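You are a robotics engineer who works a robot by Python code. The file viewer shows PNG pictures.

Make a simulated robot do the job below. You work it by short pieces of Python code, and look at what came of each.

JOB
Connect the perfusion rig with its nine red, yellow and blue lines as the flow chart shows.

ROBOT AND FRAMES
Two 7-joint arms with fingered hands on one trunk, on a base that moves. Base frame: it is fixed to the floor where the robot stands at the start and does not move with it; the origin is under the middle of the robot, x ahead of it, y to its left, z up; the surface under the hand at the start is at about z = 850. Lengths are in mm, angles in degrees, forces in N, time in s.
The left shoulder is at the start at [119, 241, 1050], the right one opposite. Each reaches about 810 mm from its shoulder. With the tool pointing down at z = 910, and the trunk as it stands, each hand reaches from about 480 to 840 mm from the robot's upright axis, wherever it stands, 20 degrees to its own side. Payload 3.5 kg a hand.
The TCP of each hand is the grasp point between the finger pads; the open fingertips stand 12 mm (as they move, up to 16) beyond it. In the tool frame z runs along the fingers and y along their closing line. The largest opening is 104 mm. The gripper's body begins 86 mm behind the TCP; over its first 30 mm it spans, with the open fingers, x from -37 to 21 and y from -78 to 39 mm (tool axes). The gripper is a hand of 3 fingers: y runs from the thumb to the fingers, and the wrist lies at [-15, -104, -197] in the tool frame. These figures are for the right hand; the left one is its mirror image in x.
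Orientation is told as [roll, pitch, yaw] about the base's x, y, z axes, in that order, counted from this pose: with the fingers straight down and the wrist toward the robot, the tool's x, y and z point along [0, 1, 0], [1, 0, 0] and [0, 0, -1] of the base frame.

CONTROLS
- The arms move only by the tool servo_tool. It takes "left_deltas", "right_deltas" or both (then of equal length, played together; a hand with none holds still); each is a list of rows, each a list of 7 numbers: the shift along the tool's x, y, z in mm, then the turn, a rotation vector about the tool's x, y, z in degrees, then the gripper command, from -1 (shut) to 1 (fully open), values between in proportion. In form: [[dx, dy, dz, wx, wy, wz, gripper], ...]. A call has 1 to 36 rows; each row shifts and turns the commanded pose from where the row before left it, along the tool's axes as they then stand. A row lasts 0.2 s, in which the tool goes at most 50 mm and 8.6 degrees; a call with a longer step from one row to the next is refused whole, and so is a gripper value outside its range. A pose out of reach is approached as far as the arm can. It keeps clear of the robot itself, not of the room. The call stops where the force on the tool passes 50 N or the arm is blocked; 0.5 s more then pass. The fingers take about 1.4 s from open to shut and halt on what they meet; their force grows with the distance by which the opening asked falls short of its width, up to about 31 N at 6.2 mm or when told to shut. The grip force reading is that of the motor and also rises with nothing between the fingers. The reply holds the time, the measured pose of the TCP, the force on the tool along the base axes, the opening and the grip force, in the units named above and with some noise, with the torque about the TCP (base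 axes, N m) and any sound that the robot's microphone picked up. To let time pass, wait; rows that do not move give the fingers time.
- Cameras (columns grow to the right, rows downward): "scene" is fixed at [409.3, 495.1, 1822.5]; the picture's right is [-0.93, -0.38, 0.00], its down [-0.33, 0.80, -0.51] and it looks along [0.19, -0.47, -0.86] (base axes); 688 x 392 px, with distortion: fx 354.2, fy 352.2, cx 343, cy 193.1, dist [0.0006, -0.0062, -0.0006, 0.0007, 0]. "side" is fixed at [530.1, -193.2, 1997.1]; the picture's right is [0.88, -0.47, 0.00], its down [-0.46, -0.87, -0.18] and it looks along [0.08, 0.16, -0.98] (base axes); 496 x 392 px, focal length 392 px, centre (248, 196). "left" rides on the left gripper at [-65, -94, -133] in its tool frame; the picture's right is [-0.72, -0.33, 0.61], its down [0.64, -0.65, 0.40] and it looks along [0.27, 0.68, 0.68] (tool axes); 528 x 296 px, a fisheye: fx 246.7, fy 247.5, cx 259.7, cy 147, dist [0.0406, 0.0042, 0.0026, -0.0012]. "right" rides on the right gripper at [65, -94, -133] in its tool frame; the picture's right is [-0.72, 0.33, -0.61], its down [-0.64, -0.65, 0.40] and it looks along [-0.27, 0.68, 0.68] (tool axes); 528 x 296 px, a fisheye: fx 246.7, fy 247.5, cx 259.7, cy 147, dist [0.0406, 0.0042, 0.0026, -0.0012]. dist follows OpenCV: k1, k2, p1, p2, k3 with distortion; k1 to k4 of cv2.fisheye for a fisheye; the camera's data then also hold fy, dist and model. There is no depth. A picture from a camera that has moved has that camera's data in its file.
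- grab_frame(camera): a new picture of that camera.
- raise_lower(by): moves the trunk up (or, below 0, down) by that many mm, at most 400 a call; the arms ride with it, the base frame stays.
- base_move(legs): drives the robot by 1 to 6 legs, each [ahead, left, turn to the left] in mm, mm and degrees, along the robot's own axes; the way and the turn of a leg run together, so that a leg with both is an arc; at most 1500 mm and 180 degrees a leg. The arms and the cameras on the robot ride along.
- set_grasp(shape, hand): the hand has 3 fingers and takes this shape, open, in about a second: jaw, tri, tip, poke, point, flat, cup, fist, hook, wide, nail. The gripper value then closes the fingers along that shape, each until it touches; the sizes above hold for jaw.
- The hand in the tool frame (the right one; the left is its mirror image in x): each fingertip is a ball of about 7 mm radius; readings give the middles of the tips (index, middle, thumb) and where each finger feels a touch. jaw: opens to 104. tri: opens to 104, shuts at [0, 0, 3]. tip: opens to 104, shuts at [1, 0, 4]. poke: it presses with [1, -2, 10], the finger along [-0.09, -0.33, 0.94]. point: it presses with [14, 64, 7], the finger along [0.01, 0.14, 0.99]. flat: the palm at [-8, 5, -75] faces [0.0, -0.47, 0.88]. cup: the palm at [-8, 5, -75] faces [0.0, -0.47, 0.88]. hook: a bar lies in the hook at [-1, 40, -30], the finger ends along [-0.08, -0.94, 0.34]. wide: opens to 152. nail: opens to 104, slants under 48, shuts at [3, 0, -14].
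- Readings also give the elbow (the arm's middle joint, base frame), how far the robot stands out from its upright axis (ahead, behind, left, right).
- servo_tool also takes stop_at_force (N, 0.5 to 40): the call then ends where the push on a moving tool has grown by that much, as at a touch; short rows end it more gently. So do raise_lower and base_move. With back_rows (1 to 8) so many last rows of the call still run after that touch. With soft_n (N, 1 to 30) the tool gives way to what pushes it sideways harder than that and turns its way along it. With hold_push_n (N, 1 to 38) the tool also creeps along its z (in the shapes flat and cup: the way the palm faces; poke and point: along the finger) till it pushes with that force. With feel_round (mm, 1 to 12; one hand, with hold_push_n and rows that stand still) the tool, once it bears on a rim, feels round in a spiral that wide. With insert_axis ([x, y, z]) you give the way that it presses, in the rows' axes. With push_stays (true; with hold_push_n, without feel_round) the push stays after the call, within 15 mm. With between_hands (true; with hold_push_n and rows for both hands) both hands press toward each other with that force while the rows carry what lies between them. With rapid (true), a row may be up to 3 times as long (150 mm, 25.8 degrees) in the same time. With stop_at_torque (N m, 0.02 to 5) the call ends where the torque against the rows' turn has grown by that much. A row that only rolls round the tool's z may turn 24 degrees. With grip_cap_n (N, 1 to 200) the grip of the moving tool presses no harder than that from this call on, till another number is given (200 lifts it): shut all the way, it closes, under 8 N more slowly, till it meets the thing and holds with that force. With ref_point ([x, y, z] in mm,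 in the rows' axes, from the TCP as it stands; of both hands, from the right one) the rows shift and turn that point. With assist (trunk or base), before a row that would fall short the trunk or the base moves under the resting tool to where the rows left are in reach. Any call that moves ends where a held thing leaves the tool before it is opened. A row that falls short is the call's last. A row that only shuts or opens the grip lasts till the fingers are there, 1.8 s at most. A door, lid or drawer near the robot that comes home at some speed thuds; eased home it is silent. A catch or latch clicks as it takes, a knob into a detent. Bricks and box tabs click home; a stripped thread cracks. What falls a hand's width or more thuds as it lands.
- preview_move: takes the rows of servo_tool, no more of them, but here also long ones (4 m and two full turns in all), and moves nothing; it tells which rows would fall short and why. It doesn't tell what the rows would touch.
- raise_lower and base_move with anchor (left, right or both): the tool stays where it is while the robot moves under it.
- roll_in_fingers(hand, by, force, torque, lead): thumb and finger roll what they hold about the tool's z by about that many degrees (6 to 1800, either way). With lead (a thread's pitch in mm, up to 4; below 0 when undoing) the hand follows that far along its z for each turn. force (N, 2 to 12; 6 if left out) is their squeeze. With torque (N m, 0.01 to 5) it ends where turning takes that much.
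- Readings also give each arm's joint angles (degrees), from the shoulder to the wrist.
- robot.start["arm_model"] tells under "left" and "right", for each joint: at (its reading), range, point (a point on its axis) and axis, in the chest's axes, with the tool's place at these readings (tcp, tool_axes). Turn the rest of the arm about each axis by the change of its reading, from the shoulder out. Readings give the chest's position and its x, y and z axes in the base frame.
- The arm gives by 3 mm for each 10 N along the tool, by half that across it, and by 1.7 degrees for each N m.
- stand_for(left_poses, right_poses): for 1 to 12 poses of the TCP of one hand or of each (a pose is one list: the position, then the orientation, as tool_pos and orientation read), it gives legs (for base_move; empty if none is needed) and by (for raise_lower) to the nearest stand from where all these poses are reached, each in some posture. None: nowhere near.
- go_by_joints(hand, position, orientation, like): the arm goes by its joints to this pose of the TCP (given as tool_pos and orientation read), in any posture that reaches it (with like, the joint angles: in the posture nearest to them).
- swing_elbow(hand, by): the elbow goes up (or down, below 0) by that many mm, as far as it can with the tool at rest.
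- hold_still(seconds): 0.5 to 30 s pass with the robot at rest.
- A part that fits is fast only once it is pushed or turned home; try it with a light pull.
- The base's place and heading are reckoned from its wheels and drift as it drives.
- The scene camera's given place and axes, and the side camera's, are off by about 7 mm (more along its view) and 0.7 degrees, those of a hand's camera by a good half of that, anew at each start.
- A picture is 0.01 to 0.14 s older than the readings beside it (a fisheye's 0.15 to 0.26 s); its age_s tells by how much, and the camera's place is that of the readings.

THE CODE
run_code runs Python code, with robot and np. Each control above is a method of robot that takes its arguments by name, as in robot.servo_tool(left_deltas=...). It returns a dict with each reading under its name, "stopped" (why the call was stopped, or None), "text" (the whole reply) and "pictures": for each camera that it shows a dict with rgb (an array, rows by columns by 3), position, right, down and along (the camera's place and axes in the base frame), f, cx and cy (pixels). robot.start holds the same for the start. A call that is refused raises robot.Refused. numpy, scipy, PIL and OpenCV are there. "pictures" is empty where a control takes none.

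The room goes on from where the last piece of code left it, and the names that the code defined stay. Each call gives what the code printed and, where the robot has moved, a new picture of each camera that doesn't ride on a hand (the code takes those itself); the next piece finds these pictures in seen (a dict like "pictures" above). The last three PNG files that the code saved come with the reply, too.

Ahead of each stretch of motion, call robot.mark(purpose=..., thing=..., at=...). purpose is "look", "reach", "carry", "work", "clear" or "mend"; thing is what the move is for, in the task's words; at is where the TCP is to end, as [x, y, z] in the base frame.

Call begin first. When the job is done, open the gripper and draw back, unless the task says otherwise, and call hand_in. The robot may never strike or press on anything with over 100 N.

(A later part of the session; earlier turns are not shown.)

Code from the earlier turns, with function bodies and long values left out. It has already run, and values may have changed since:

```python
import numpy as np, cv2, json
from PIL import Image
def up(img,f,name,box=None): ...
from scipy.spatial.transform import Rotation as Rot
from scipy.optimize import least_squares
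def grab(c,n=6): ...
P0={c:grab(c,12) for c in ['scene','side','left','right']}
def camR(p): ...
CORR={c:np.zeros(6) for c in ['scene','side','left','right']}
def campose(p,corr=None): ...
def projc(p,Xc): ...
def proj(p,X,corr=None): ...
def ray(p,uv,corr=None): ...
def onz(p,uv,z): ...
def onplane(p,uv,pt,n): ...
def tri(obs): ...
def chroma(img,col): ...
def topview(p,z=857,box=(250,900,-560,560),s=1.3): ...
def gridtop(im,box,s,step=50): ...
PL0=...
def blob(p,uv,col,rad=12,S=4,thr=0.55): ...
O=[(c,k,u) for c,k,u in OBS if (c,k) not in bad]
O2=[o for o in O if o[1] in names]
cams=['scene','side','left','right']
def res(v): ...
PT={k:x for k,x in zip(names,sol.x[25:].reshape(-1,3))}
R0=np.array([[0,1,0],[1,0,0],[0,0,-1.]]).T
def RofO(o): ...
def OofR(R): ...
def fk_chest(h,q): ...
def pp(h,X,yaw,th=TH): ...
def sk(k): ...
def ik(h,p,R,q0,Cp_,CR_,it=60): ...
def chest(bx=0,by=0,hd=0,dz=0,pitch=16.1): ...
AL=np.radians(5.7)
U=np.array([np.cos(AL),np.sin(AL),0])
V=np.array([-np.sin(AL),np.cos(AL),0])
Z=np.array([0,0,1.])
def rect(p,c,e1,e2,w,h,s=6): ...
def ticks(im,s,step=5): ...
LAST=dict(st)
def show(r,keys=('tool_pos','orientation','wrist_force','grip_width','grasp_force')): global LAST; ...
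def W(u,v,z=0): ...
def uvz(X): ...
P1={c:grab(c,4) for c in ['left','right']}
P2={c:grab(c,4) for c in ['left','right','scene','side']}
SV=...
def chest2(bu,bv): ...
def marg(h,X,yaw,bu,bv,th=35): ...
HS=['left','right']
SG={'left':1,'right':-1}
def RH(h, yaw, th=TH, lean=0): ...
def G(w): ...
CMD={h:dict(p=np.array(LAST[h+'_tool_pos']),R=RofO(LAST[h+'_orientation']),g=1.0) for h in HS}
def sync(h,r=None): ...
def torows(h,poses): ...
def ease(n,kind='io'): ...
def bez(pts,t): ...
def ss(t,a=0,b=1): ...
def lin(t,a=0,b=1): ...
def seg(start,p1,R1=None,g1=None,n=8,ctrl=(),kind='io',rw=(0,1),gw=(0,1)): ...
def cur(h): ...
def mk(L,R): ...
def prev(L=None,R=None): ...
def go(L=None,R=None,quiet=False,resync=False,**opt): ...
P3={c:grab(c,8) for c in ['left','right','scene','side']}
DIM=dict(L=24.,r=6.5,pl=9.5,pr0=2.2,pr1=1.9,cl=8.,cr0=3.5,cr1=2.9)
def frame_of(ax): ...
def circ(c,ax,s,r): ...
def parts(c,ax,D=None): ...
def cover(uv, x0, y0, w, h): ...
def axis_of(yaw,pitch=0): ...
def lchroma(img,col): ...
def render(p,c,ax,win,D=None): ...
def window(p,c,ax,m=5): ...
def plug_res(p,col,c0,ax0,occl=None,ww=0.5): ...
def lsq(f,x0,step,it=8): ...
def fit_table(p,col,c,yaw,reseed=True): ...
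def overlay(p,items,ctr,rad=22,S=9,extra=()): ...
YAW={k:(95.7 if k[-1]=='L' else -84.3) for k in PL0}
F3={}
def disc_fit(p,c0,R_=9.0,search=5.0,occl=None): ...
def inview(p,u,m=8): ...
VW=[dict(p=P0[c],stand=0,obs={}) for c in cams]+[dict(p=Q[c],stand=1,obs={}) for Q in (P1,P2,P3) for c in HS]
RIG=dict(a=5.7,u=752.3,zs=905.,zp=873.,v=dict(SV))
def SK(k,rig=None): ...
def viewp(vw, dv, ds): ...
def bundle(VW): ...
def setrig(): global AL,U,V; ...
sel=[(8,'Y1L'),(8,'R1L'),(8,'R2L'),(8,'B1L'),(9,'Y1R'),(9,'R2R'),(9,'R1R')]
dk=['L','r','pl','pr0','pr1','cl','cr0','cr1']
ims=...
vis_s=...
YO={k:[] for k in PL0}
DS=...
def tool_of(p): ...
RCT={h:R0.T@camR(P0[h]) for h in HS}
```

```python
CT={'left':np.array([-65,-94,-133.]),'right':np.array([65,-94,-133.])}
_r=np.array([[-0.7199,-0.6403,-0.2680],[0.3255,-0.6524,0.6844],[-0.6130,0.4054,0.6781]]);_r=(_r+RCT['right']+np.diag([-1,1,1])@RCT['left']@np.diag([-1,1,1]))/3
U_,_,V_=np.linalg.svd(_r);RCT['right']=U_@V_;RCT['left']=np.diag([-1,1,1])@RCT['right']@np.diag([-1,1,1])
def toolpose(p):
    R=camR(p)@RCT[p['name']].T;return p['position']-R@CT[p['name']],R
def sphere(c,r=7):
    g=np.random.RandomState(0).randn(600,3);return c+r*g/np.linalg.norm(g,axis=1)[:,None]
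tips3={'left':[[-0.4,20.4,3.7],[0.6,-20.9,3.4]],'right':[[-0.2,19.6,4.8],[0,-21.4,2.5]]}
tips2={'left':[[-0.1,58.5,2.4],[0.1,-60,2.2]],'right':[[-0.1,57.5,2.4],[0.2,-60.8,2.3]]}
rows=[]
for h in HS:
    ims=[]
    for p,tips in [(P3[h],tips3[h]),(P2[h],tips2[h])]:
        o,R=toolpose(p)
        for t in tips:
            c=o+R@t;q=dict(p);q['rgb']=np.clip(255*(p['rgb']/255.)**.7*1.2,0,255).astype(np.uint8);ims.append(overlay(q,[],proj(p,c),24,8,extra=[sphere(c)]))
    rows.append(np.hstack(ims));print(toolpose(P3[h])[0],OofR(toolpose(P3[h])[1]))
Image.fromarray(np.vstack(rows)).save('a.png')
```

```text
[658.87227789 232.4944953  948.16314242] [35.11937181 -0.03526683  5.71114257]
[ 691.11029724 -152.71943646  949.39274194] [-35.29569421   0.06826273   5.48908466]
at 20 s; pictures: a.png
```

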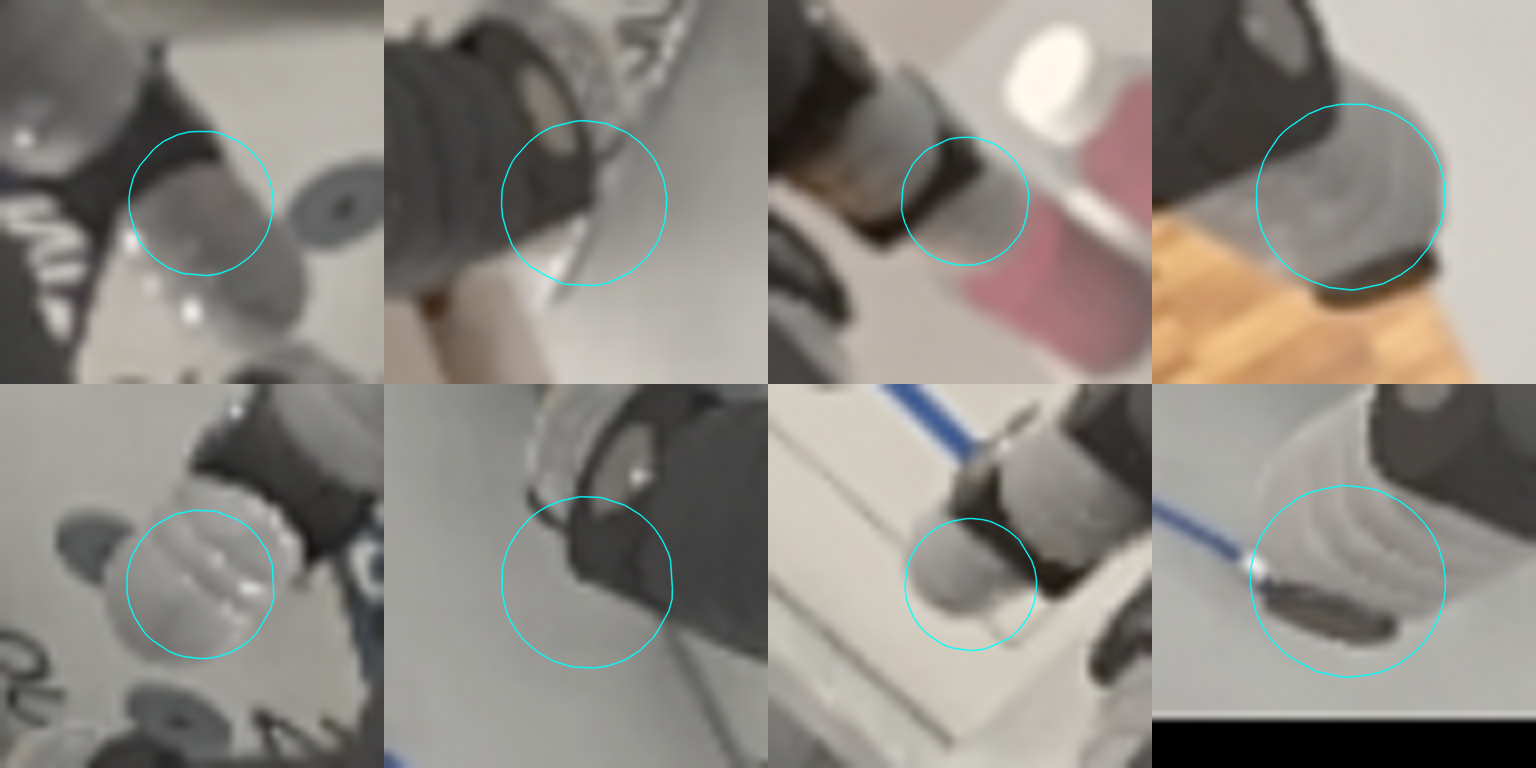

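```python
r=robot.hold_still(seconds=0.5);show(r,('tool_pos','orientation','fingertips','grip_width'))
P3b={c:grab(c,4) for c in HS}
rows=[]
for h in HS:
    p=P3b[h];o,R=toolpose(p);t=r[h+'_fingertips'];q=dict(p);q['rgb']=np.clip(255*(p['rgb']/255.)**.7*1.2,0,255).astype(np.uint8)
    rows.append(overlay(q,[],proj(p,o),45,8,extra=[sphere(o+R@t[0]),sphere(o+R@t[2]),sphere(o,.5)]));print(o)
Image.fromarray(np.hstack(rows)).save('a.png')
```

```text
t 20.8 stopped: None
  left [[658.9, 234.2, 949.4], [35.1, -0.2, 5.6], [[-0.4, 20.4, 3.7], [8.8, -4.2, -47.5], [0.5, -21.5, 2.3]], 26.9]
  right [[693.0, -153.9, 948.8], [-35.2, 0.0, 5.6], [[-0.9, 21.2, 3.6], [-9.7, -4.4, -47.0], [0.0, -21.4, 2.5]], 27.5]
  extra {'left_mean force': [0.19, 0.28, -0.04], 'right_mean force': [0.18, -0.06, 0.36]}
[659.23875169 232.02661563 949.66164379]
[ 691.87212743 -154.16254763  947.74900552]
at 21 s; pictures: scene, side, a.png
```

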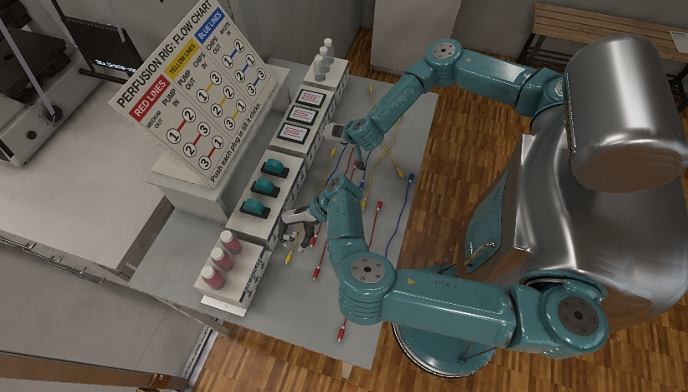

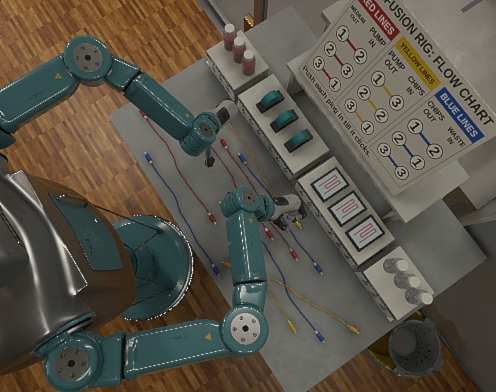

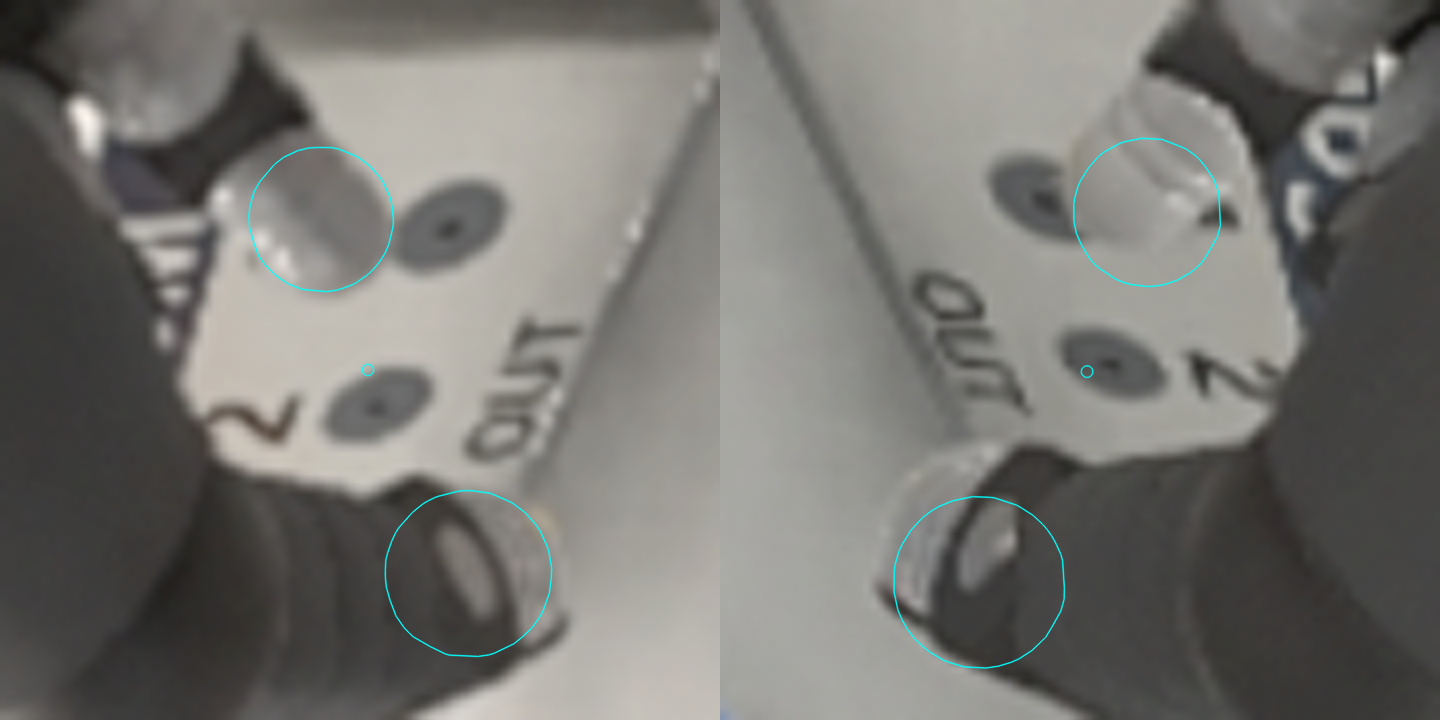

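```python
P3b={c:grab(c,8) for c in HS}
def tcp_px(h,corr=None,pt=(0,0,3)):
    p=P3b[h];o,R=toolpose(p);return proj(p,o+R@np.array(pt),corr)
TIPOBS={'left':tcp_px('left')+[.7,-.3],'right':tcp_px('right')+[-.7,-4.5]}
import inspect
def bundle(VW,verbose=True):
    ns=max(v['stand'] for v in VW);allk=sorted({k for v in VW for k in v['obs']})
    fk=[k for k in allk if k not in SV and k not in PL0];pk=[k for k in allk if k in PL0];sk_=list(SV)
    x0=np.r_[np.concatenate([CORR[c] for c in cams]),np.zeros(3*ns),np.zeros(6*len(VW)),RIG['a'],RIG['u'],RIG['zs'],RIG['zp'],[RIG['v'][k] for k in sk_],np.ravel([PT[k][:2] for k in pk]),np.ravel([PT[k] for k in fk])]
    def un(x):
        i=0;cs=x[:24].reshape(4,6);i=24;ds=np.vstack([np.zeros(3),x[i:i+3*ns].reshape(-1,3)]);i+=3*ns
        dv=x[i:i+6*len(VW)].reshape(-1,6);i+=6*len(VW)
        rig=dict(a=x[i],u=x[i+1],zs=x[i+2],zp=x[i+3],v=dict(zip(sk_,x[i+4:i+22])));i+=22
        pt={k:SK(k,rig) for k in sk_}
        for k in pk: pt[k]=np.r_[x[i:i+2],rig['zp']];i+=2
        for k in fk: pt[k]=x[i:i+3];i+=3
        return cs,ds,dv,rig,pt
    def f(x):
        cs,ds,dv,rig,pt=un(x);r=[]
        for i,c in enumerate(cams): r.append(cs[i]/(np.array([4,4,7,.4,.4,.4])*(1 if i<2 else .7)))
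        r.append((ds[1:]/[5,5,.4]).ravel())
        for i,h in ((2,'left'),(3,'right')): r.append((tcp_px(h,cs[i])-TIPOBS[h])/.6)
        for j,vw in enumerate(VW):
            c=vw['p']['name'];r.append(dv[j]/(np.array([.8,.8,.8,.08,.08,.08])*(1 if c in HS else .01)))
            p=viewp(vw,dv[j],ds[vw['stand']] if c in HS else np.zeros(3));ks=list(vw['obs'])
            r.append(((proj(p,np.array([pt[k] for k in ks]),cs[cams.index(c)])-np.array([vw['obs'][k][0] for k in ks]))/np.array([vw['obs'][k][1] for k in ks])[:,None]).ravel())
        v=np.array([rig['v'][k] for k in sk_]).reshape(6,3);d=-np.diff(v,axis=1).ravel();r.append((d-40)/.03)
        g=v[:-1,2]-v[1:,0];r.append(np.array([g[1]-g[3],g[0]-g[4]])/[.05,.5])
        return np.concatenate(r)
    s=least_squares(f,x0,loss='soft_l1',f_scale=2,x_scale='jac',max_nfev=30);cs,ds,dv,rig,pt=un(s.x)
    for i,c in enumerate(cams): CORR[c]=cs[i]
    RIG.update(rig);PT.update(pt);setrig()
    for j,vw in enumerate(VW):
        vw['q']=viewp(vw,dv[j],ds[vw['stand']] if vw['p']['name'] in HS else np.zeros(3))
        e=np.array([proj(vw['q'],pt[k])-o[0] for k,o in vw['obs'].items()])
        if verbose: print(j,vw['p']['name'],len(e),'rms',np.sqrt((e**2).mean()).round(2),'dv',dv[j].round(2))
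    cov=np.linalg.pinv(s.jac.T@s.jac)
    if verbose:
        print('cams',cs.round(2),'\nsd',np.sqrt(np.diag(cov))[12:24].round(2),'\nds',ds.round(2));print({k:(round(float(v),2) if k!='v' else {a:round(float(b),1) for a,b in v.items()}) for k,v in rig.items()})
        print('tip',[(tcp_px(h)-TIPOBS[h]).round(1) for h in HS])
    return ds
for j,h in ((8,'left'),(9,'right')):
    VW[j]['p']=P3b[h];VW[j]['q']=viewp(VW[j],np.zeros(6),DS[1])
vis_s[8]=['PI1','PI2','PI3','M3','M2']
for it in range(2):
    for j in (8,9):
        vw=VW[j]
        for k in list(vw['obs']):
            if k in PL0:
                c,yaw,e=fit_table(vw['q'],k[0].lower(),PT[k],YAW[k],False);vw['obs'][k]=(proj(vw['q'],c),.25)
        for k in vis_s[j]:
            d=disc_fit(vw['q'],PT[k],9.3,5)
            if d and d[1]>.6: vw['obs'][k]=(d[0],.15 if k[0]!='W' else .4)
            else: print('no',j,k,d)
    DS=bundle(VW,it==1)
for j,h,k in ((8,'left','Y1L'),(9,'right','Y1R')):
    o,R=toolpose(VW[j]['q']);print(h,'tcp',uvz(o).round(1),'plug',uvz(PT[k]).round(1),'cmd',uvz(CMD[h]['p']).round(1))
```

```text
0 scene 42 rms 0.21 dv [ 0.  0. -0.  0.  0.  0.]
1 side 40 rms 0.28 dv [ 0. -0.  0. -0. -0. -0.]
2 left 38 rms 0.22 dv [-0.47  0.22 -0.04  0.04  0.02 -0.01]
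3 right 45 rms 0.2 dv [ 0.29 -0.36  0.15 -0.06 -0.05 -0.  ]
4 left 25 rms 0.06 dv [-0.2   0.35 -0.18 -0.03  0.01  0.04]
5 right 9 rms 0.04 dv [-0.05  0.23  0.59  0.03 -0.    0.01]
6 left 25 rms 0.05 dv [-0.2  -1.18  0.36 -0.02  0.01 -0.05]
7 right 9 rms 0.03 dv [ 0.63  0.23 -0.7   0.01 -0.05  0.02]
8 left 9 rms 0.07 dv [ 0.28  0.27 -0.88 -0.01  0.01  0.02]
9 right 10 rms 0.1 dv [-0.36 -0.09  0.54 -0.02  0.03 -0.08]
cams [[-5.01  5.07 -6.61 -0.41 -0.01 -1.07]
 [ 1.81  2.43 -8.72 -0.01  0.17  0.08]
 [-1.24  6.17 -4.48 -0.57  0.35  0.27]
 [-0.01  1.78  0.26 -0.14  0.6  -0.01]] 
sd [0.53 0.56 0.93 0.12 0.08 0.09 0.51 0.55 0.9  0.12 0.09 0.09] 
ds [[ 0.    0.    0.  ]
 [ 2.71  1.16 -0.11]]
{'a': 5.77, 'u': 754.74, 'zs': 891.58, 'zp': 857.0, 'v': {'M1': 304.7, 'M2': 264.7, 'M3': 224.7, 'PI1': 139.8, 'PI2': 99.8, 'PI3': 59.8, 'PO1': -0.0, 'PO2': -40.0, 'PO3': -80.0, 'CI1': -160.0, 'CI2': -200.0, 'CI3': -240.0, 'CO1': -299.8, 'CO2': -339.8, 'CO3': -379.8, 'W1': -464.7, 'W2': -504.7, 'W3': -544.7}}
tip [array([-0.5,  0. ]), array([-0.3,  0.2])]
left tcp [682.6 164.5 948.7] plug [705.  171.3 857. ] cmd [676.9 165.7 948.2]
right tcp [ 674.7 -223.4  948.3] plug [ 701.6 -225.2  857. ] cmd [ 674.2 -222.5  948.2]
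at 21 s; pictures: none, as the robot has not moved
```

```python
S3={c:grab(c,10) for c in ['scene','side']}
ims=[]
for h,j,c in (('left',8,'scene'),('right',9,'side'),('right',9,'scene')):
    o,R=toolpose(VW[j]['q'])
    im=rect(S3[c],o+R@[-6*SG[h],0,-40],R[:,1],R[:,2],140,140,3.6);ims.append(ticks(np.clip(im*1.5,0,255).astype(np.uint8),3.6))
ims2=[]
for h,j in (('left',8),('right',9)):
    o,R=toolpose(VW[j]['q'])
    im=rect(VW[j]['q'],o+R@[-6*SG[h],0,-40],R[:,1],R[:,2],140,140,3.6);ims2.append(ticks(np.clip(im*1.7,0,255).astype(np.uint8),3.6))
o,R=toolpose(VW[8]['q']);ims2.append(ticks(np.clip(rect(S3['side'],o+R@[-6,0,-40],R[:,1],R[:,2],140,140,3.6)*1.5,0,255).astype(np.uint8),3.6))
Image.fromarray(np.vstack([np.hstack(ims),np.hstack(ims2)])).save('a.png')
```

```text
at 21 s; pictures: a.png
```

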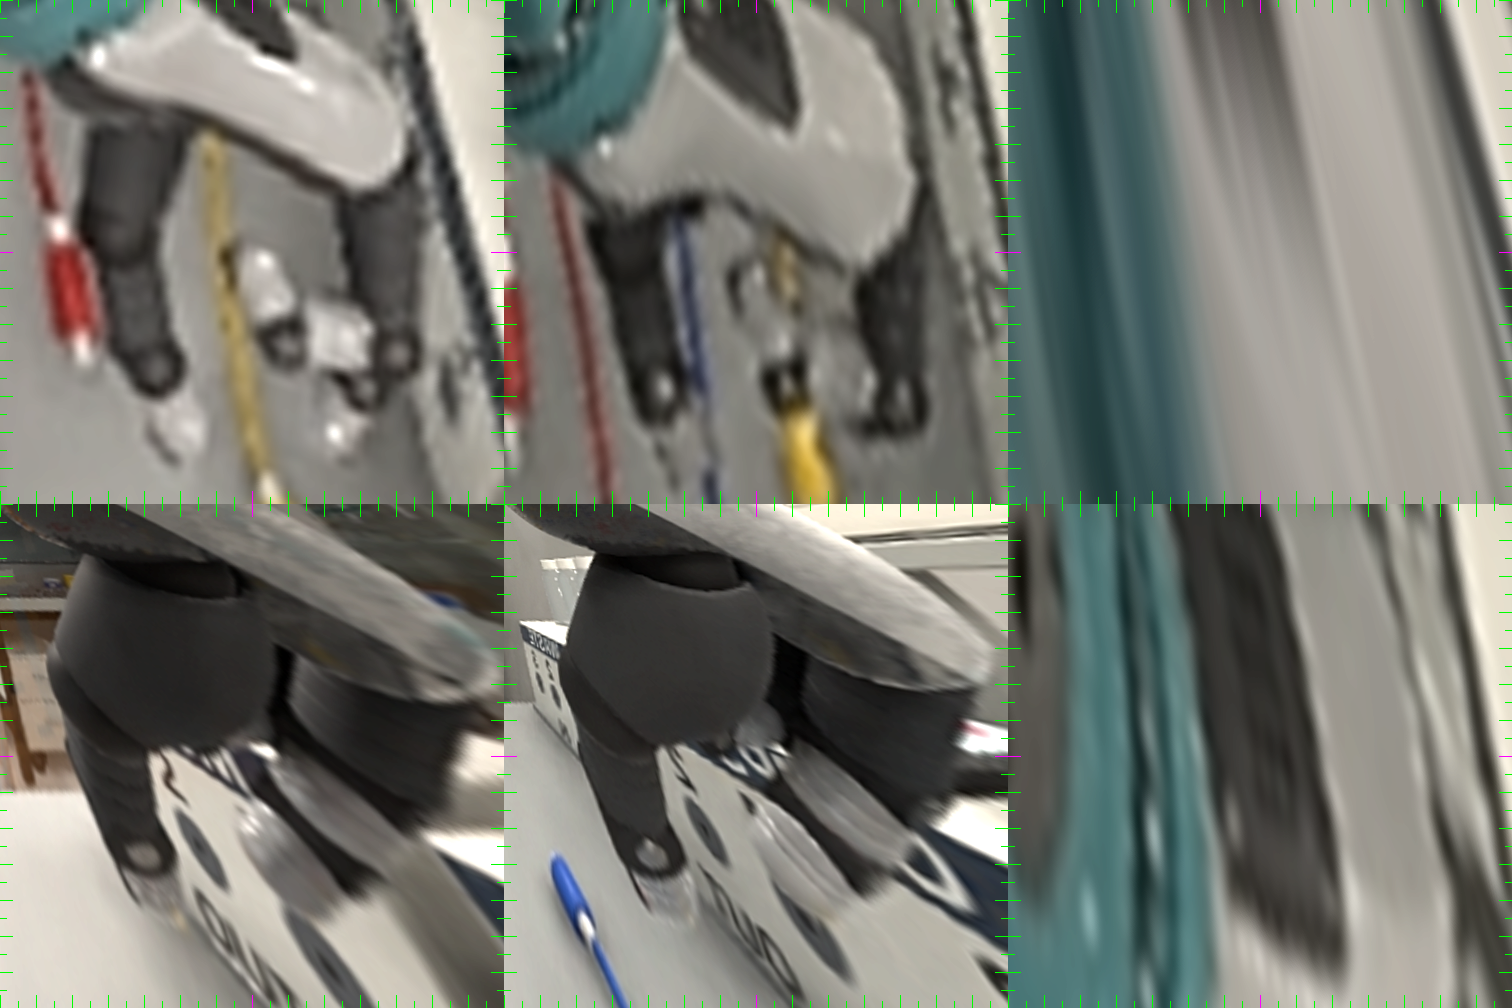

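```python
OFF={};
for j,h in ((8,'left'),(9,'right')):
    o,R=toolpose(VW[j]['q']);OFF[h]=o-CMD[h]['p'];print(h,OFF[h].round(1),OofR(R).round(2),OofR(CMD[h]['R']).round(2))
PINCH=np.array([0,0,3.5])
def grasp_pose(h,c,pyaw,back=2.0,dz=0.5,du=0):
    R=RH(h,pyaw-90*SG[h]);return np.array(c)-axis_of(pyaw)*back+Z*dz+U*du-R@PINCH,R
GP={'left':grasp_pose('left',PT['Y1L'],94.9,du=-2),'right':grasp_pose('right',PT['Y1R'],-84.2,du=0)}
def still(ps,n=2): return ps+[ps[-1]]*n
path={h:still(seg(cur(h),GP[h][0]+18*Z-OFF[h],GP[h][1],n=6,ctrl=[GP[h][0]+50*Z-4*U-OFF[h]])) for h in HS}
robot.mark(purpose='reach',thing='plugs of the first yellow line',at=GP['left'][0].tolist())
r=go(path['left'],path['right'],stop_at_force=4)
P4={c:grab(c,4) for c in HS}
def handview(Ps,name='a.png',rad=60,S=6,items=None,g=.75):
    rows=[]
    for h in Ps:
        p=Ps[h];o,R=toolpose(p);q=dict(p);q['rgb']=np.clip(255*(p['rgb']/255.)**g*1.15,0,255).astype(np.uint8)
        rows.append(overlay(q,(items or {}).get(h,[]),proj(p,o),rad,S,extra=[sphere(o+R@PINCH,.5)]))
    Image.fromarray(np.hstack(rows)).save(name)
handview(P4)
```

```text
left [ 5.9 -0.6  0.5] [35.19 -0.15  5.48] [35.   0.   5.7]
right [ 0.6 -0.9  0.1] [-35.27   0.07   5.41] [-35.    0.    5.7]
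t 24.4 stopped: None
  left [[677.4, 237.9, 879.8], [35.1, -0.1, 5.2], [-0.2, -0.1, 0.9], 26.9, 0.0]
  right [[718.7, -149.6, 880.2], [-35.2, 0.0, 5.6], [0.2, 0.4, 0.1], 27.5, 0.1]
  extra {'left_mean force': [0.28, 0.46, -1.0], 'right_mean force': [0.21, 0.29, 0.01], "left joints allow a turn about the tool's z of": [80.0, -40.0], "right joints allow a turn about the tool's z of": [60.0, -90.0]}
at 24 s; pictures: scene, side, a.png
```

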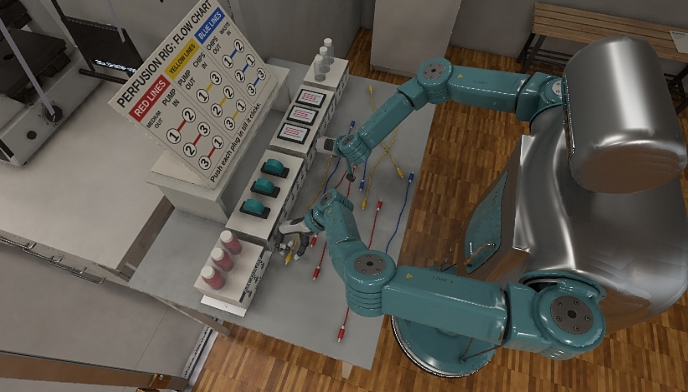

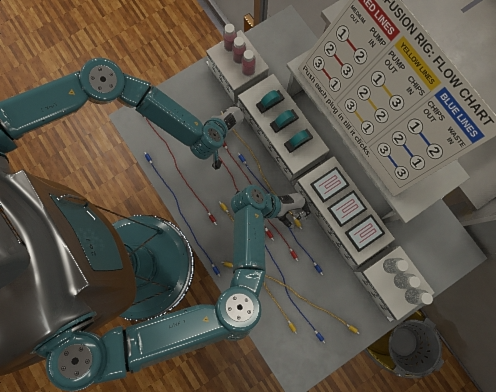

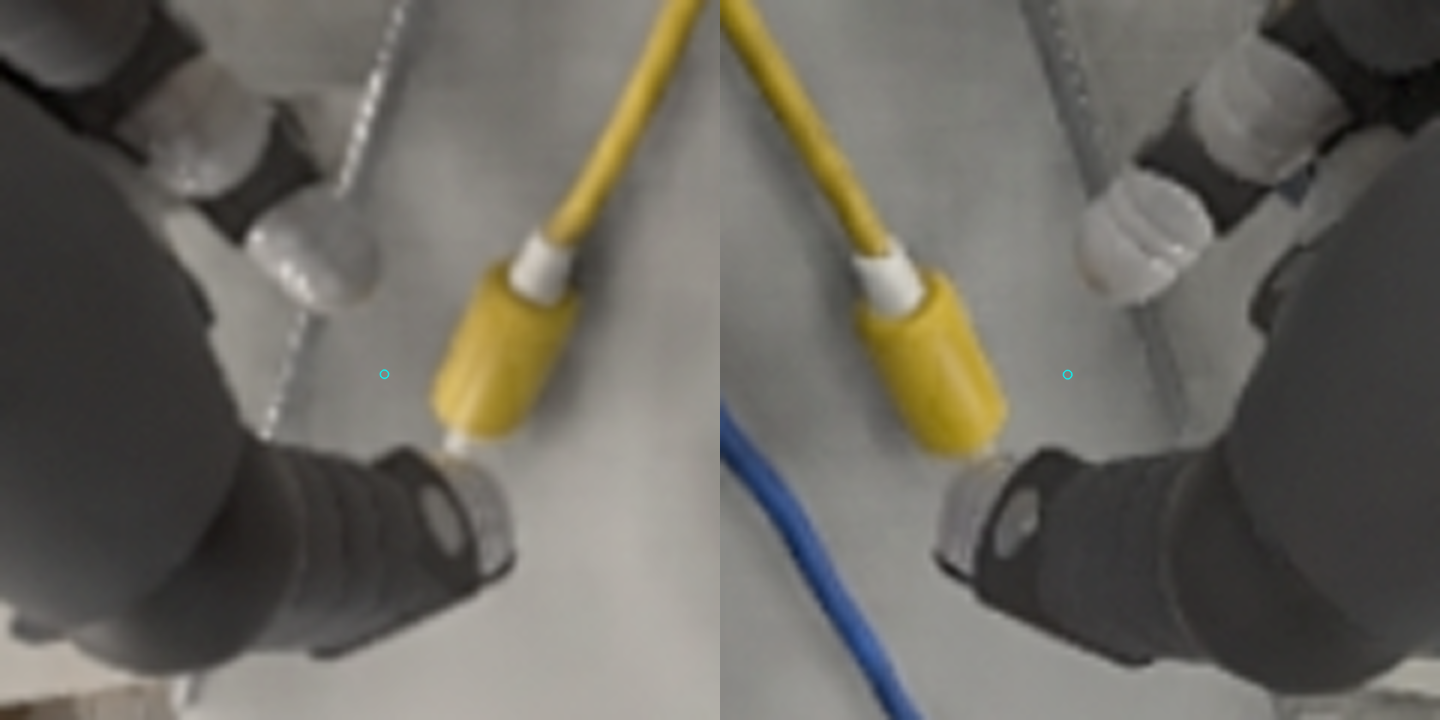

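```python
polyL=np.array([(0,295),(150,335),(350,255),(440,225),(520,220),(575,260),(665,360),(715,410),(760,450),(760,490),(700,470),(700,545),(760,540),(805,560),(810,630),(690,680),(620,660),(450,550),(400,660),(290,740),(265,830),(0,830)])/2.8
polyR=np.array([(1478,320),(1340,390),(1150,275),(1000,238),(930,238),(890,290),(790,370),(730,430),(690,460),(700,495),(760,480),(770,550),(700,545),(645,560),(640,630),(760,685),(830,690),(1020,570),(1060,680),(1210,790),(1210,830),(1478,830)])/2.8
HMASK={}
for h,pg in (('left',polyL),('right',polyR)):
    m=np.zeros((296,528),np.uint8);cv2.fillPoly(m,[pg.astype(np.int32)],1);HMASK[h]=m>0
def sock_obs(q,search=4,thr=.8,maxd=420):
    out={}
    for k in SV:
        c=SK(k);o,R=campose(q);d=c-o
        if d@R[:,2]<20 or np.linalg.norm(d)>maxd or d@U/np.linalg.norm(d)<.33: continue
        u=proj(q,circ(c,U,0,11))
        if not all(inview(q,x,1) for x in u): continue
        if HMASK[q['name']][u[:,1].astype(int),u[:,0].astype(int)].any(): continue
        f=disc_fit(q,c,9.3,search)
        if f and f[1]>thr: out[k]=(f[0],.15 if f[1]>.93 else .3,f[1])
    return out
def localize(p,plugs=(),search=4,ds=None,sig=1.0,verbose=True,skip=()):
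    ds=DS[STAND] if ds is None else ds
    vw=dict(p=p,stand=STAND,obs={});dv=np.zeros(6);q=viewp(vw,dv,ds)
    for it in range(2):
        so=sock_obs(q,search if it==0 else 2.5);vw['obs']={k:v[:2] for k,v in so.items() if k not in skip}
        for k in plugs:
            c,yaw,e=fit_table(q,k[0].lower(),PT[k],YAW[k],False);vw['obs'][k]=(proj(q,c),.3)
        ks=list(vw['obs'])
        if not ks: print('nothing seen');break
        X=np.array([SK(k) if k in SV else PT[k] for k in ks]);uv=np.array([vw['obs'][k][0] for k in ks]);s=np.array([vw['obs'][k][1] for k in ks])[:,None]
        f=lambda dv:np.r_[((proj(viewp(vw,dv,ds),X)-uv)/s).ravel(),dv/[sig,sig,sig,.1,.1,.1]]
        dv=least_squares(f,dv,loss='soft_l1',f_scale=2).x;q=viewp(vw,dv,ds)
    if verbose and ks: print(p['name'],'dv',dv.round(2),{k:(proj(q,x)-u).round(2).tolist() for k,x,u in zip(ks,X,uv)})
    vw['q']=q;return vw
STAND=1
for h,ks in (('left',['Y1L','R1L','R2L']),('right',['Y1R','R1R','B1R'])):
    vw=localize(P4[h],ks);VW.append(vw);o,R=toolpose(vw['q']);OFF[h]=o-CMD[h]['p']
    print(h,'off',OFF[h].round(1),'to go',uvz(GP[h][0]-o).round(1),OofR(R).round(2))
```

```text
left dv [-0.96  0.55  1.12  0.05  0.   -0.02] {'PI2': [0.03, -0.05], 'Y1L': [-0.29, 0.05], 'R1L': [-0.06, 0.16], 'R2L': [0.13, -0.01]}
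left off [ 4.4 -1.3  1.3] to go [  1.5   0.5 -18.7] [ 3.526e+01 -3.000e-02  4.980e+00]
right dv [-0.56 -1.06 -0.68 -0.05  0.15 -0.04] {'CI1': [-0.11, -0.03], 'W1': [-0.12, 0.05], 'Y1R': [0.35, 0.03], 'R1R': [0.28, 0.06], 'B1R': [0.13, -0.0]}
right off [ 0.5 -1.1  0.8] to go [  0.1   0.2 -18.7] [-35.28   0.18   5.36]
at 24 s; pictures: none, as the robot has not moved
```

```python
path={}
for h in HS:
    a=seg(cur(h),GP[h][0]+4*Z-OFF[h],GP[h][1],n=3,kind='lin')
    path[h]=a+seg(a[-1],GP[h][0]-1.5*Z-OFF[h],n=4,kind='lin')
save={h:cur(h) for h in HS}
r=go(path['left'],path['right'],stop_at_force=2.5);print(r['text'])
for h in HS: print(h,'target',(GP[h][0]-OFF[h]).round(1))
```

```text
t 26.3 stopped: stopped in row 7 (left hand): the force on the tool changed by as much as was asked; the commanded pose now lies on the row's line, as far along as the tool got
  left [[678.4, 238.8, 862.9], [35.1, -0.1, 5.2], [-0.4, -0.1, 0.6], 28.5, 0.0]
  right [[718.8, -147.3, 862.0], [-35.1, 0.0, 5.6], [-1.2, 0.4, 1.2], 27.9, 0.1]
  extra {"left joints allow a turn about the tool's z of": [80.0, -40.0], "right joints allow a turn about the tool's z of": [60.0, -90.0], 'stopped in row 7 (left hand)': "the force on the tool changed by as much as was asked; the commanded pose now lies on the row's line, as far along as the tool got"}
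t: 26.3
left_tool_pos: [678.4, 238.8, 862.9]
left_orientation: [35.1, -0.1, 5.2]
left_wrist_force: [-0.4, -0.1, 0.6]
left_ft_torque: [0.03, 0.01, -0.04]
left_grip_width: 28.5
left_grasp_force: 0.0
left_shape: tip
left_fingertips: [[0.0, 20.4, 4.6], [8.8, -4.2, -47.5], [0.5, -21.5, 2.3]]
left_joint angles: [83.2, 5.6, -118.1, 64.4, 40.5, -75.6, 70.1]
left_elbow: [424.3, 311.7, 1177.6]
right_tool_pos: [718.8, -147.3, 862.0]
right_orientation: [-35.1, 0.0, 5.6]
right_wrist_force: [-1.2, 0.4, 1.2]
right_ft_torque: [0.02, -0.01, -0.01]
right_grip_width: 27.9
right_grasp_force: 0.1
right_shape: tip
right_fingertips: [[-0.9, 21.2, 3.6], [-9.7, -4.4, -47.0], [0.3, -21.6, 3.0]]
right_joint angles: [76.3, 22.5, -103.6, 73.7, 26.9, -76.8, 61.5]
right_elbow: [463.5, -265.3, 1153.9]
left joints allow a turn about the tool's z of: [80.0, -40.0]
right joints allow a turn about the tool's z of: [60.0, -90.0]
trunk travel left (down, up): [-349.0, 405.0]
robot x, y, heading: [106.2, 29.3, 5.6]
stands out: [638.0, 240.0, 321.0, 403.0]
chest position: [139.3, 34.0, 1255.3]
chest axes: [[0.9908, 0.0994, -0.0916], [-0.0998, 0.995, 0.0], [0.0912, 0.0091, 0.9958]]
stopped in row 7 (left hand): the force on the tool changed by as much as was asked; the commanded pose now lies on the row's line, as far along as the tool got
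left target [678.1 238.4 859.1]
right target [ 719.8 -148.4  859.5]
at 26 s; pictures: scene, side
```

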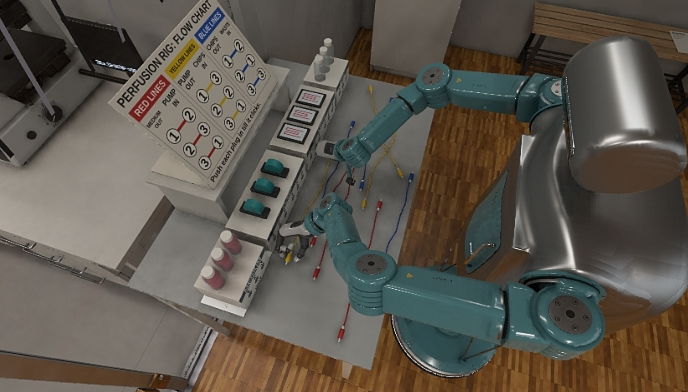

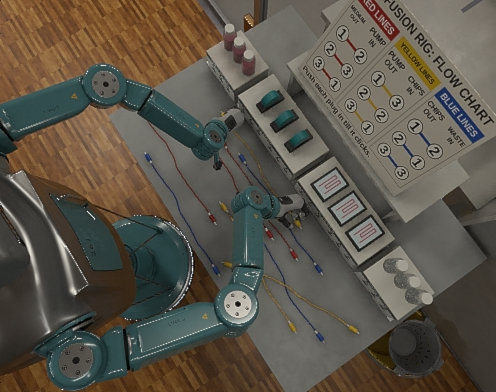

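```python
P5={c:grab(c,6) for c in HS}
handview(P5)
for h,ks in (('left',['R1L','R2L']),('right',['R1R'])):
    vw=localize(P5[h],ks);o,R=toolpose(vw['q'])
    print(h,'off',(o-CMD[h]['p']).round(1),'to go',uvz(GP[h][0]-o).round(1),OofR(R).round(2))
    for t in (0,2): print(uvz(o+R@LAST[h+'_fingertips'][t]-PT['Y1'+h[0].upper()]).round(1))
```

```text
left dv [-0.35  0.83  0.12 -0.09 -0.04  0.05] {'PI2': [0.02, -0.06], 'R1L': [-0.76, 0.17], 'R2L': [1.43, 0.06]}
left off [ 4.1 -1.5 -1.2] to go [-0.  -0.1 -1.4] [35.11 -0.14  5.06]
[18.4 -1.5  1. ]
[-23.5  -1.9   3.1]
right dv [-0.38  0.09 -2.08 -0.   -0.11 -0.07] {'CI1': [0.02, 0.02], 'W1': [0.13, 0.05], 'R1R': [-0.67, -0.25]}
right off [ 1.3 -1.3 -1.4] to go [ 0.1 -0.8 -0.3] [-35.25  -0.07   5.37]
[21.1  1.9  1.3]
[-21.7   3.5   1. ]
at 26 s; pictures: a.png
```

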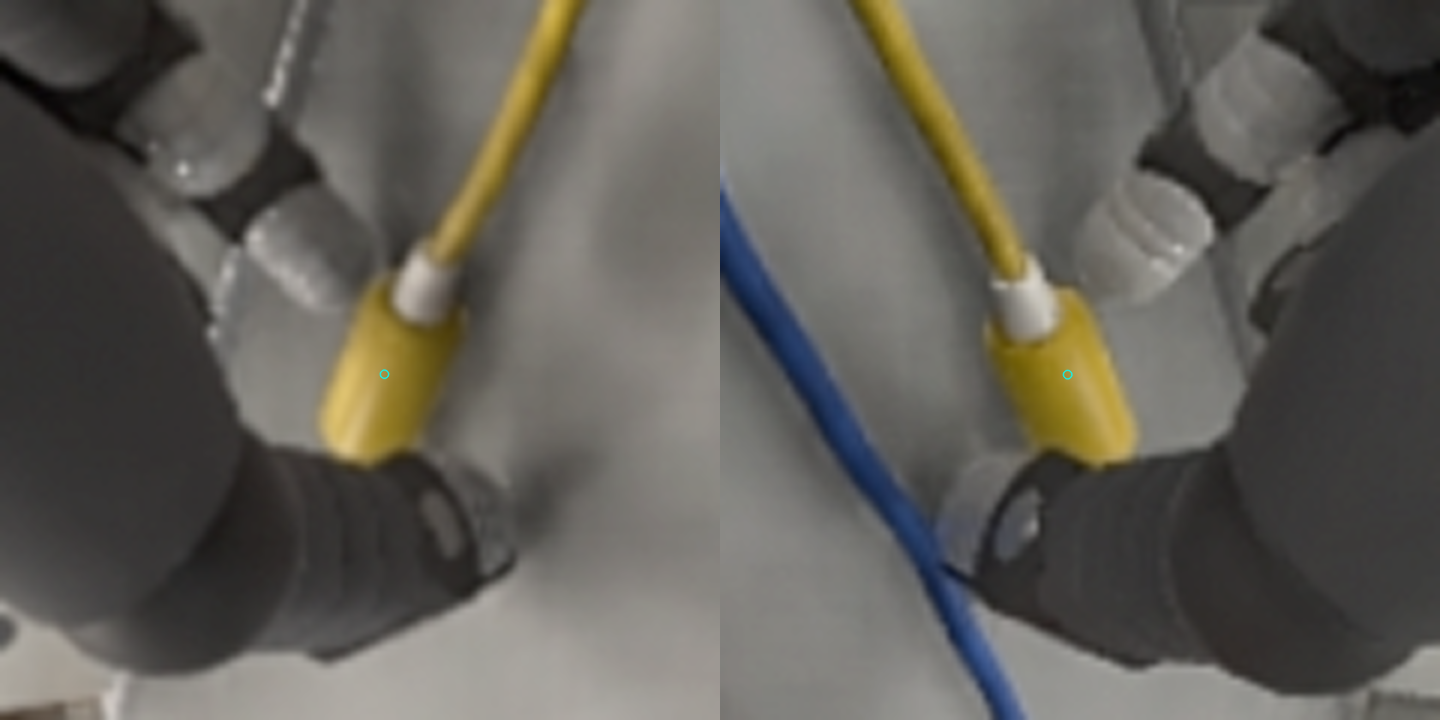

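```python
robot.mark(purpose='reach',thing='plugs of the first yellow line',at=GP['left'][0].tolist())
path={}
for h,d in (('left',-1.0*Z+1.0*U),('right',-0.2*Z)):
    p,R,g=cur(h);path[h]=[(p+d,R,G(20)),(p+d,R,G(12)),(p+d,R,-1),(p+d,R,-1),(p+d,R,-1)]
r=go(path['left'],path['right'],grip_cap_n=20);print(r['text'])
P6={c:grab(c,4) for c in HS};handview(P6)
```

```text
t 28.5 stopped: None
  left [[678.9, 239.0, 863.0], [35.1, -0.2, 5.2], [1.3, 0.7, 3.1], 11.3, 19.9]
  right [[718.7, -147.4, 863.0], [-35.2, 0.0, 5.5], [0.3, -0.6, 2.5], 9.2, 20.7]
  extra {'left_mean force': [0.92, 0.53, 3.61], 'left_touch': [[-2.4, 4.9, 5.0], None, [-0.9, -6.4, 3.2]], 'right_mean force': [-0.03, -0.04, 1.53], 'right_touch': [[3.7, 4.8, 4.7], None, [1.2, -6.7, 4.2]], "left joints allow a turn about the tool's z of": [80.0, -40.0], "right joints allow a turn about the tool's z of": [60.0, -90.0]}
t: 28.5
left_tool_pos: [678.9, 239.0, 863.0]
left_orientation: [35.1, -0.2, 5.2]
left_wrist_force: [1.3, 0.7, 3.1]
left_mean force: [0.92, 0.53, 3.61]
left_ft_torque: [0.0, 0.0, 0.0]
left_grip_width: 11.3
left_grasp_force: 19.9
left_shape: tip
left_fingertips: [[-1.7, 9.2, 3.0], [9.3, -4.0, -56.9], [1.6, -10.4, 1.0]]
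left_touch: [[-2.4, 4.9, 5.0], -, [-0.9, -6.4, 3.2]]
left_joint angles: [83.1, 5.5, -118.1, 64.1, 40.5, -75.6, 69.9]
left_elbow: [424.3, 311.7, 1177.6]
right_tool_pos: [718.7, -147.4, 863.0]
right_orientation: [-35.2, 0.0, 5.5]
right_wrist_force: [0.3, -0.6, 2.5]
right_mean force: [-0.03, -0.04, 1.53]
right_ft_torque: [-0.03, -0.04, 0.0]
right_grip_width: 9.2
right_grasp_force: 20.7
right_shape: tip
right_fingertips: [[3.1, 7.8, 2.5], [-9.1, -2.4, -58.2], [-0.7, -10.9, 2.0]]
right_touch: [[3.7, 4.8, 4.7], -, [1.2, -6.7, 4.2]]
right_joint angles: [76.4, 22.6, -103.6, 73.8, 26.9, -76.9, 61.5]
right_elbow: [463.5, -265.3, 1153.9]
left joints allow a turn about the tool's z of: [80.0, -40.0]
right joints allow a turn about the tool's z of: [60.0, -90.0]
trunk travel left (down, up): [-349.0, 405.0]
robot x, y, heading: [106.2, 29.3, 5.6]
stands out: [635.0, 240.0, 320.0, 403.0]
chest position: [138.9, 34.0, 1255.4]
chest axes: [[0.9909, 0.0995, -0.0912], [-0.0999, 0.995, -0.0001], [0.0908, 0.0092, 0.9958]]
at 29 s; pictures: scene, side, a.png
```

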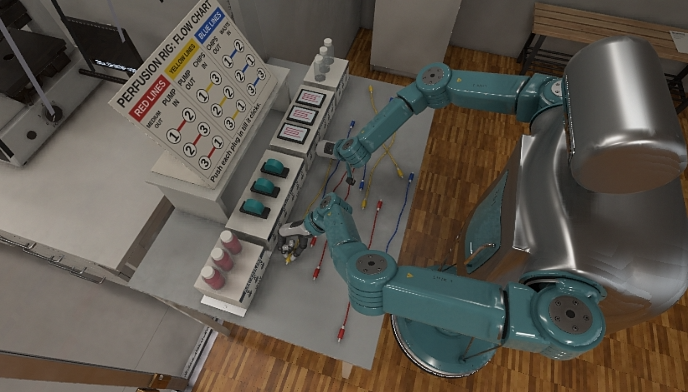

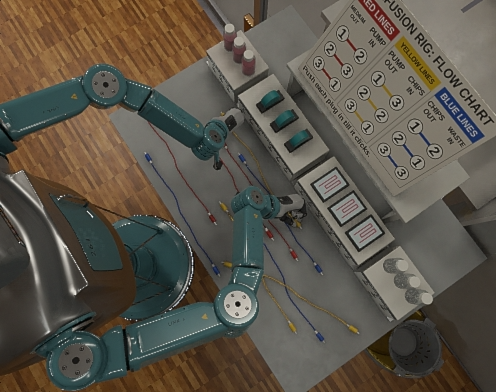

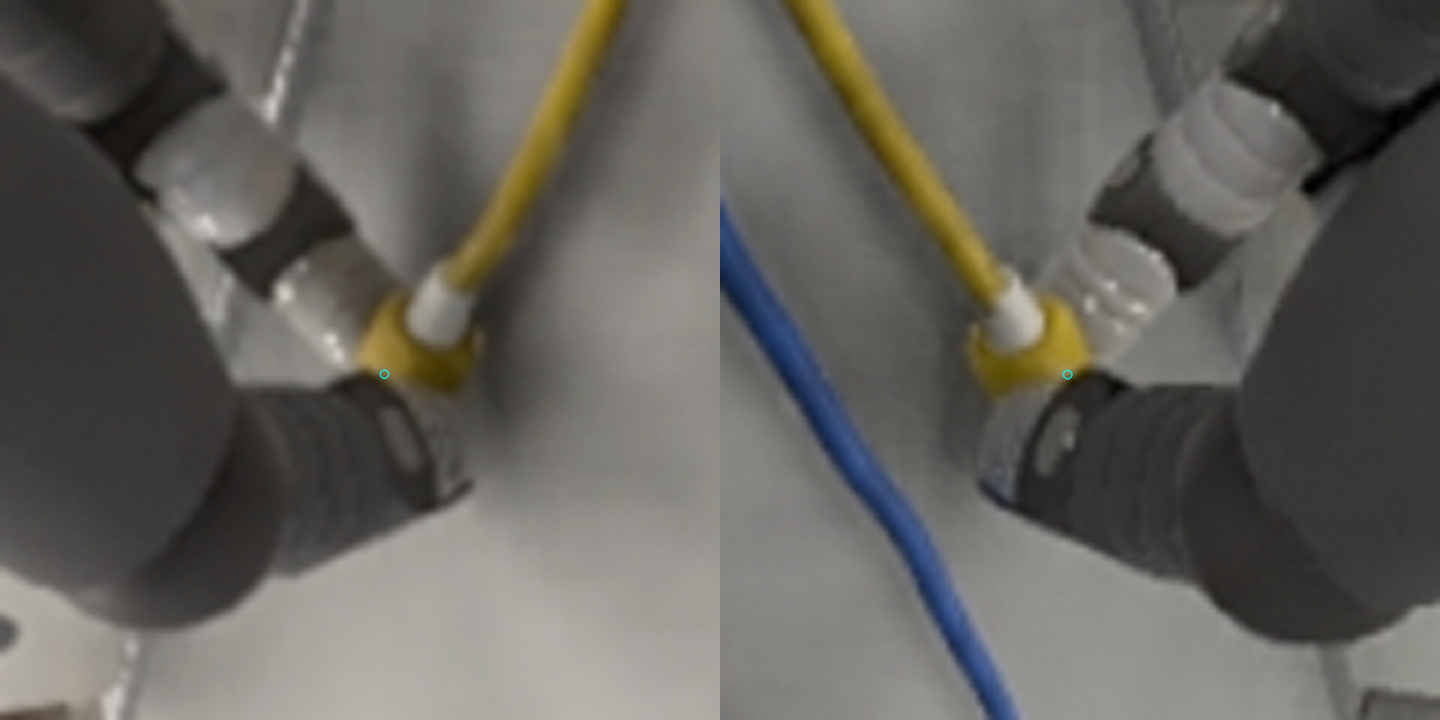

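```python
robot.mark(purpose='carry',thing='first yellow line',at=(SK('PO1')-U*30).tolist())
path={h:still(seg(cur(h),CMD[h]['p']+35*Z-V*SG[h]*6-U*10,n=5,ctrl=[CMD[h]['p']+20*Z]),1) for h in HS}
r=go(path['left'],path['right']);show(r,('fingertips','touch'))
P7={c:grab(c,4) for c in HS};handview(P7)
```

```text
t 30.1 stopped: None
  left [[670.9, 232.4, 894.9], [35.1, -0.1, 5.2], [-0.4, -0.2, -0.6], 12.5, 8.5]
  right [[710.0, -144.4, 898.2], [-35.2, 0.0, 5.5], [0.4, -0.4, 0.0], 9.3, 20.2]
  extra {'left_touch': [[-1.6, 5.2, 5.4], None, [-3.0, -7.6, 4.2]], 'right_touch': [[2.4, 4.3, 3.9], None, [2.4, -6.7, 4.5]], "left joints allow a turn about the tool's z of": [90.0, -50.0], "right joints allow a turn about the tool's z of": [70.0, -100.0]}
t 30.1 stopped: None
  left [[[-0.4, 9.8, 3.5], [9.0, -1.3, -59.2], [-2.0, -11.8, 1.5]], [[-1.6, 5.2, 5.4], None, [-3.0, -7.6, 4.2]]]
  right [[[3.1, 7.8, 2.5], [-9.2, -2.9, -59.2], [0.3, -11.1, 2.0]], [[2.4, 4.3, 3.9], None, [2.4, -6.7, 4.5]]]
  extra {'left_touch': [[-1.6, 5.2, 5.4], None, [-3.0, -7.6, 4.2]], 'right_touch': [[2.4, 4.3, 3.9], None, [2.4, -6.7, 4.5]], "left joints allow a turn about the tool's z of": [90.0, -50.0], "right joints allow a turn about the tool's z of": [70.0, -100.0]}
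at 30 s; pictures: scene, side, a.png
```

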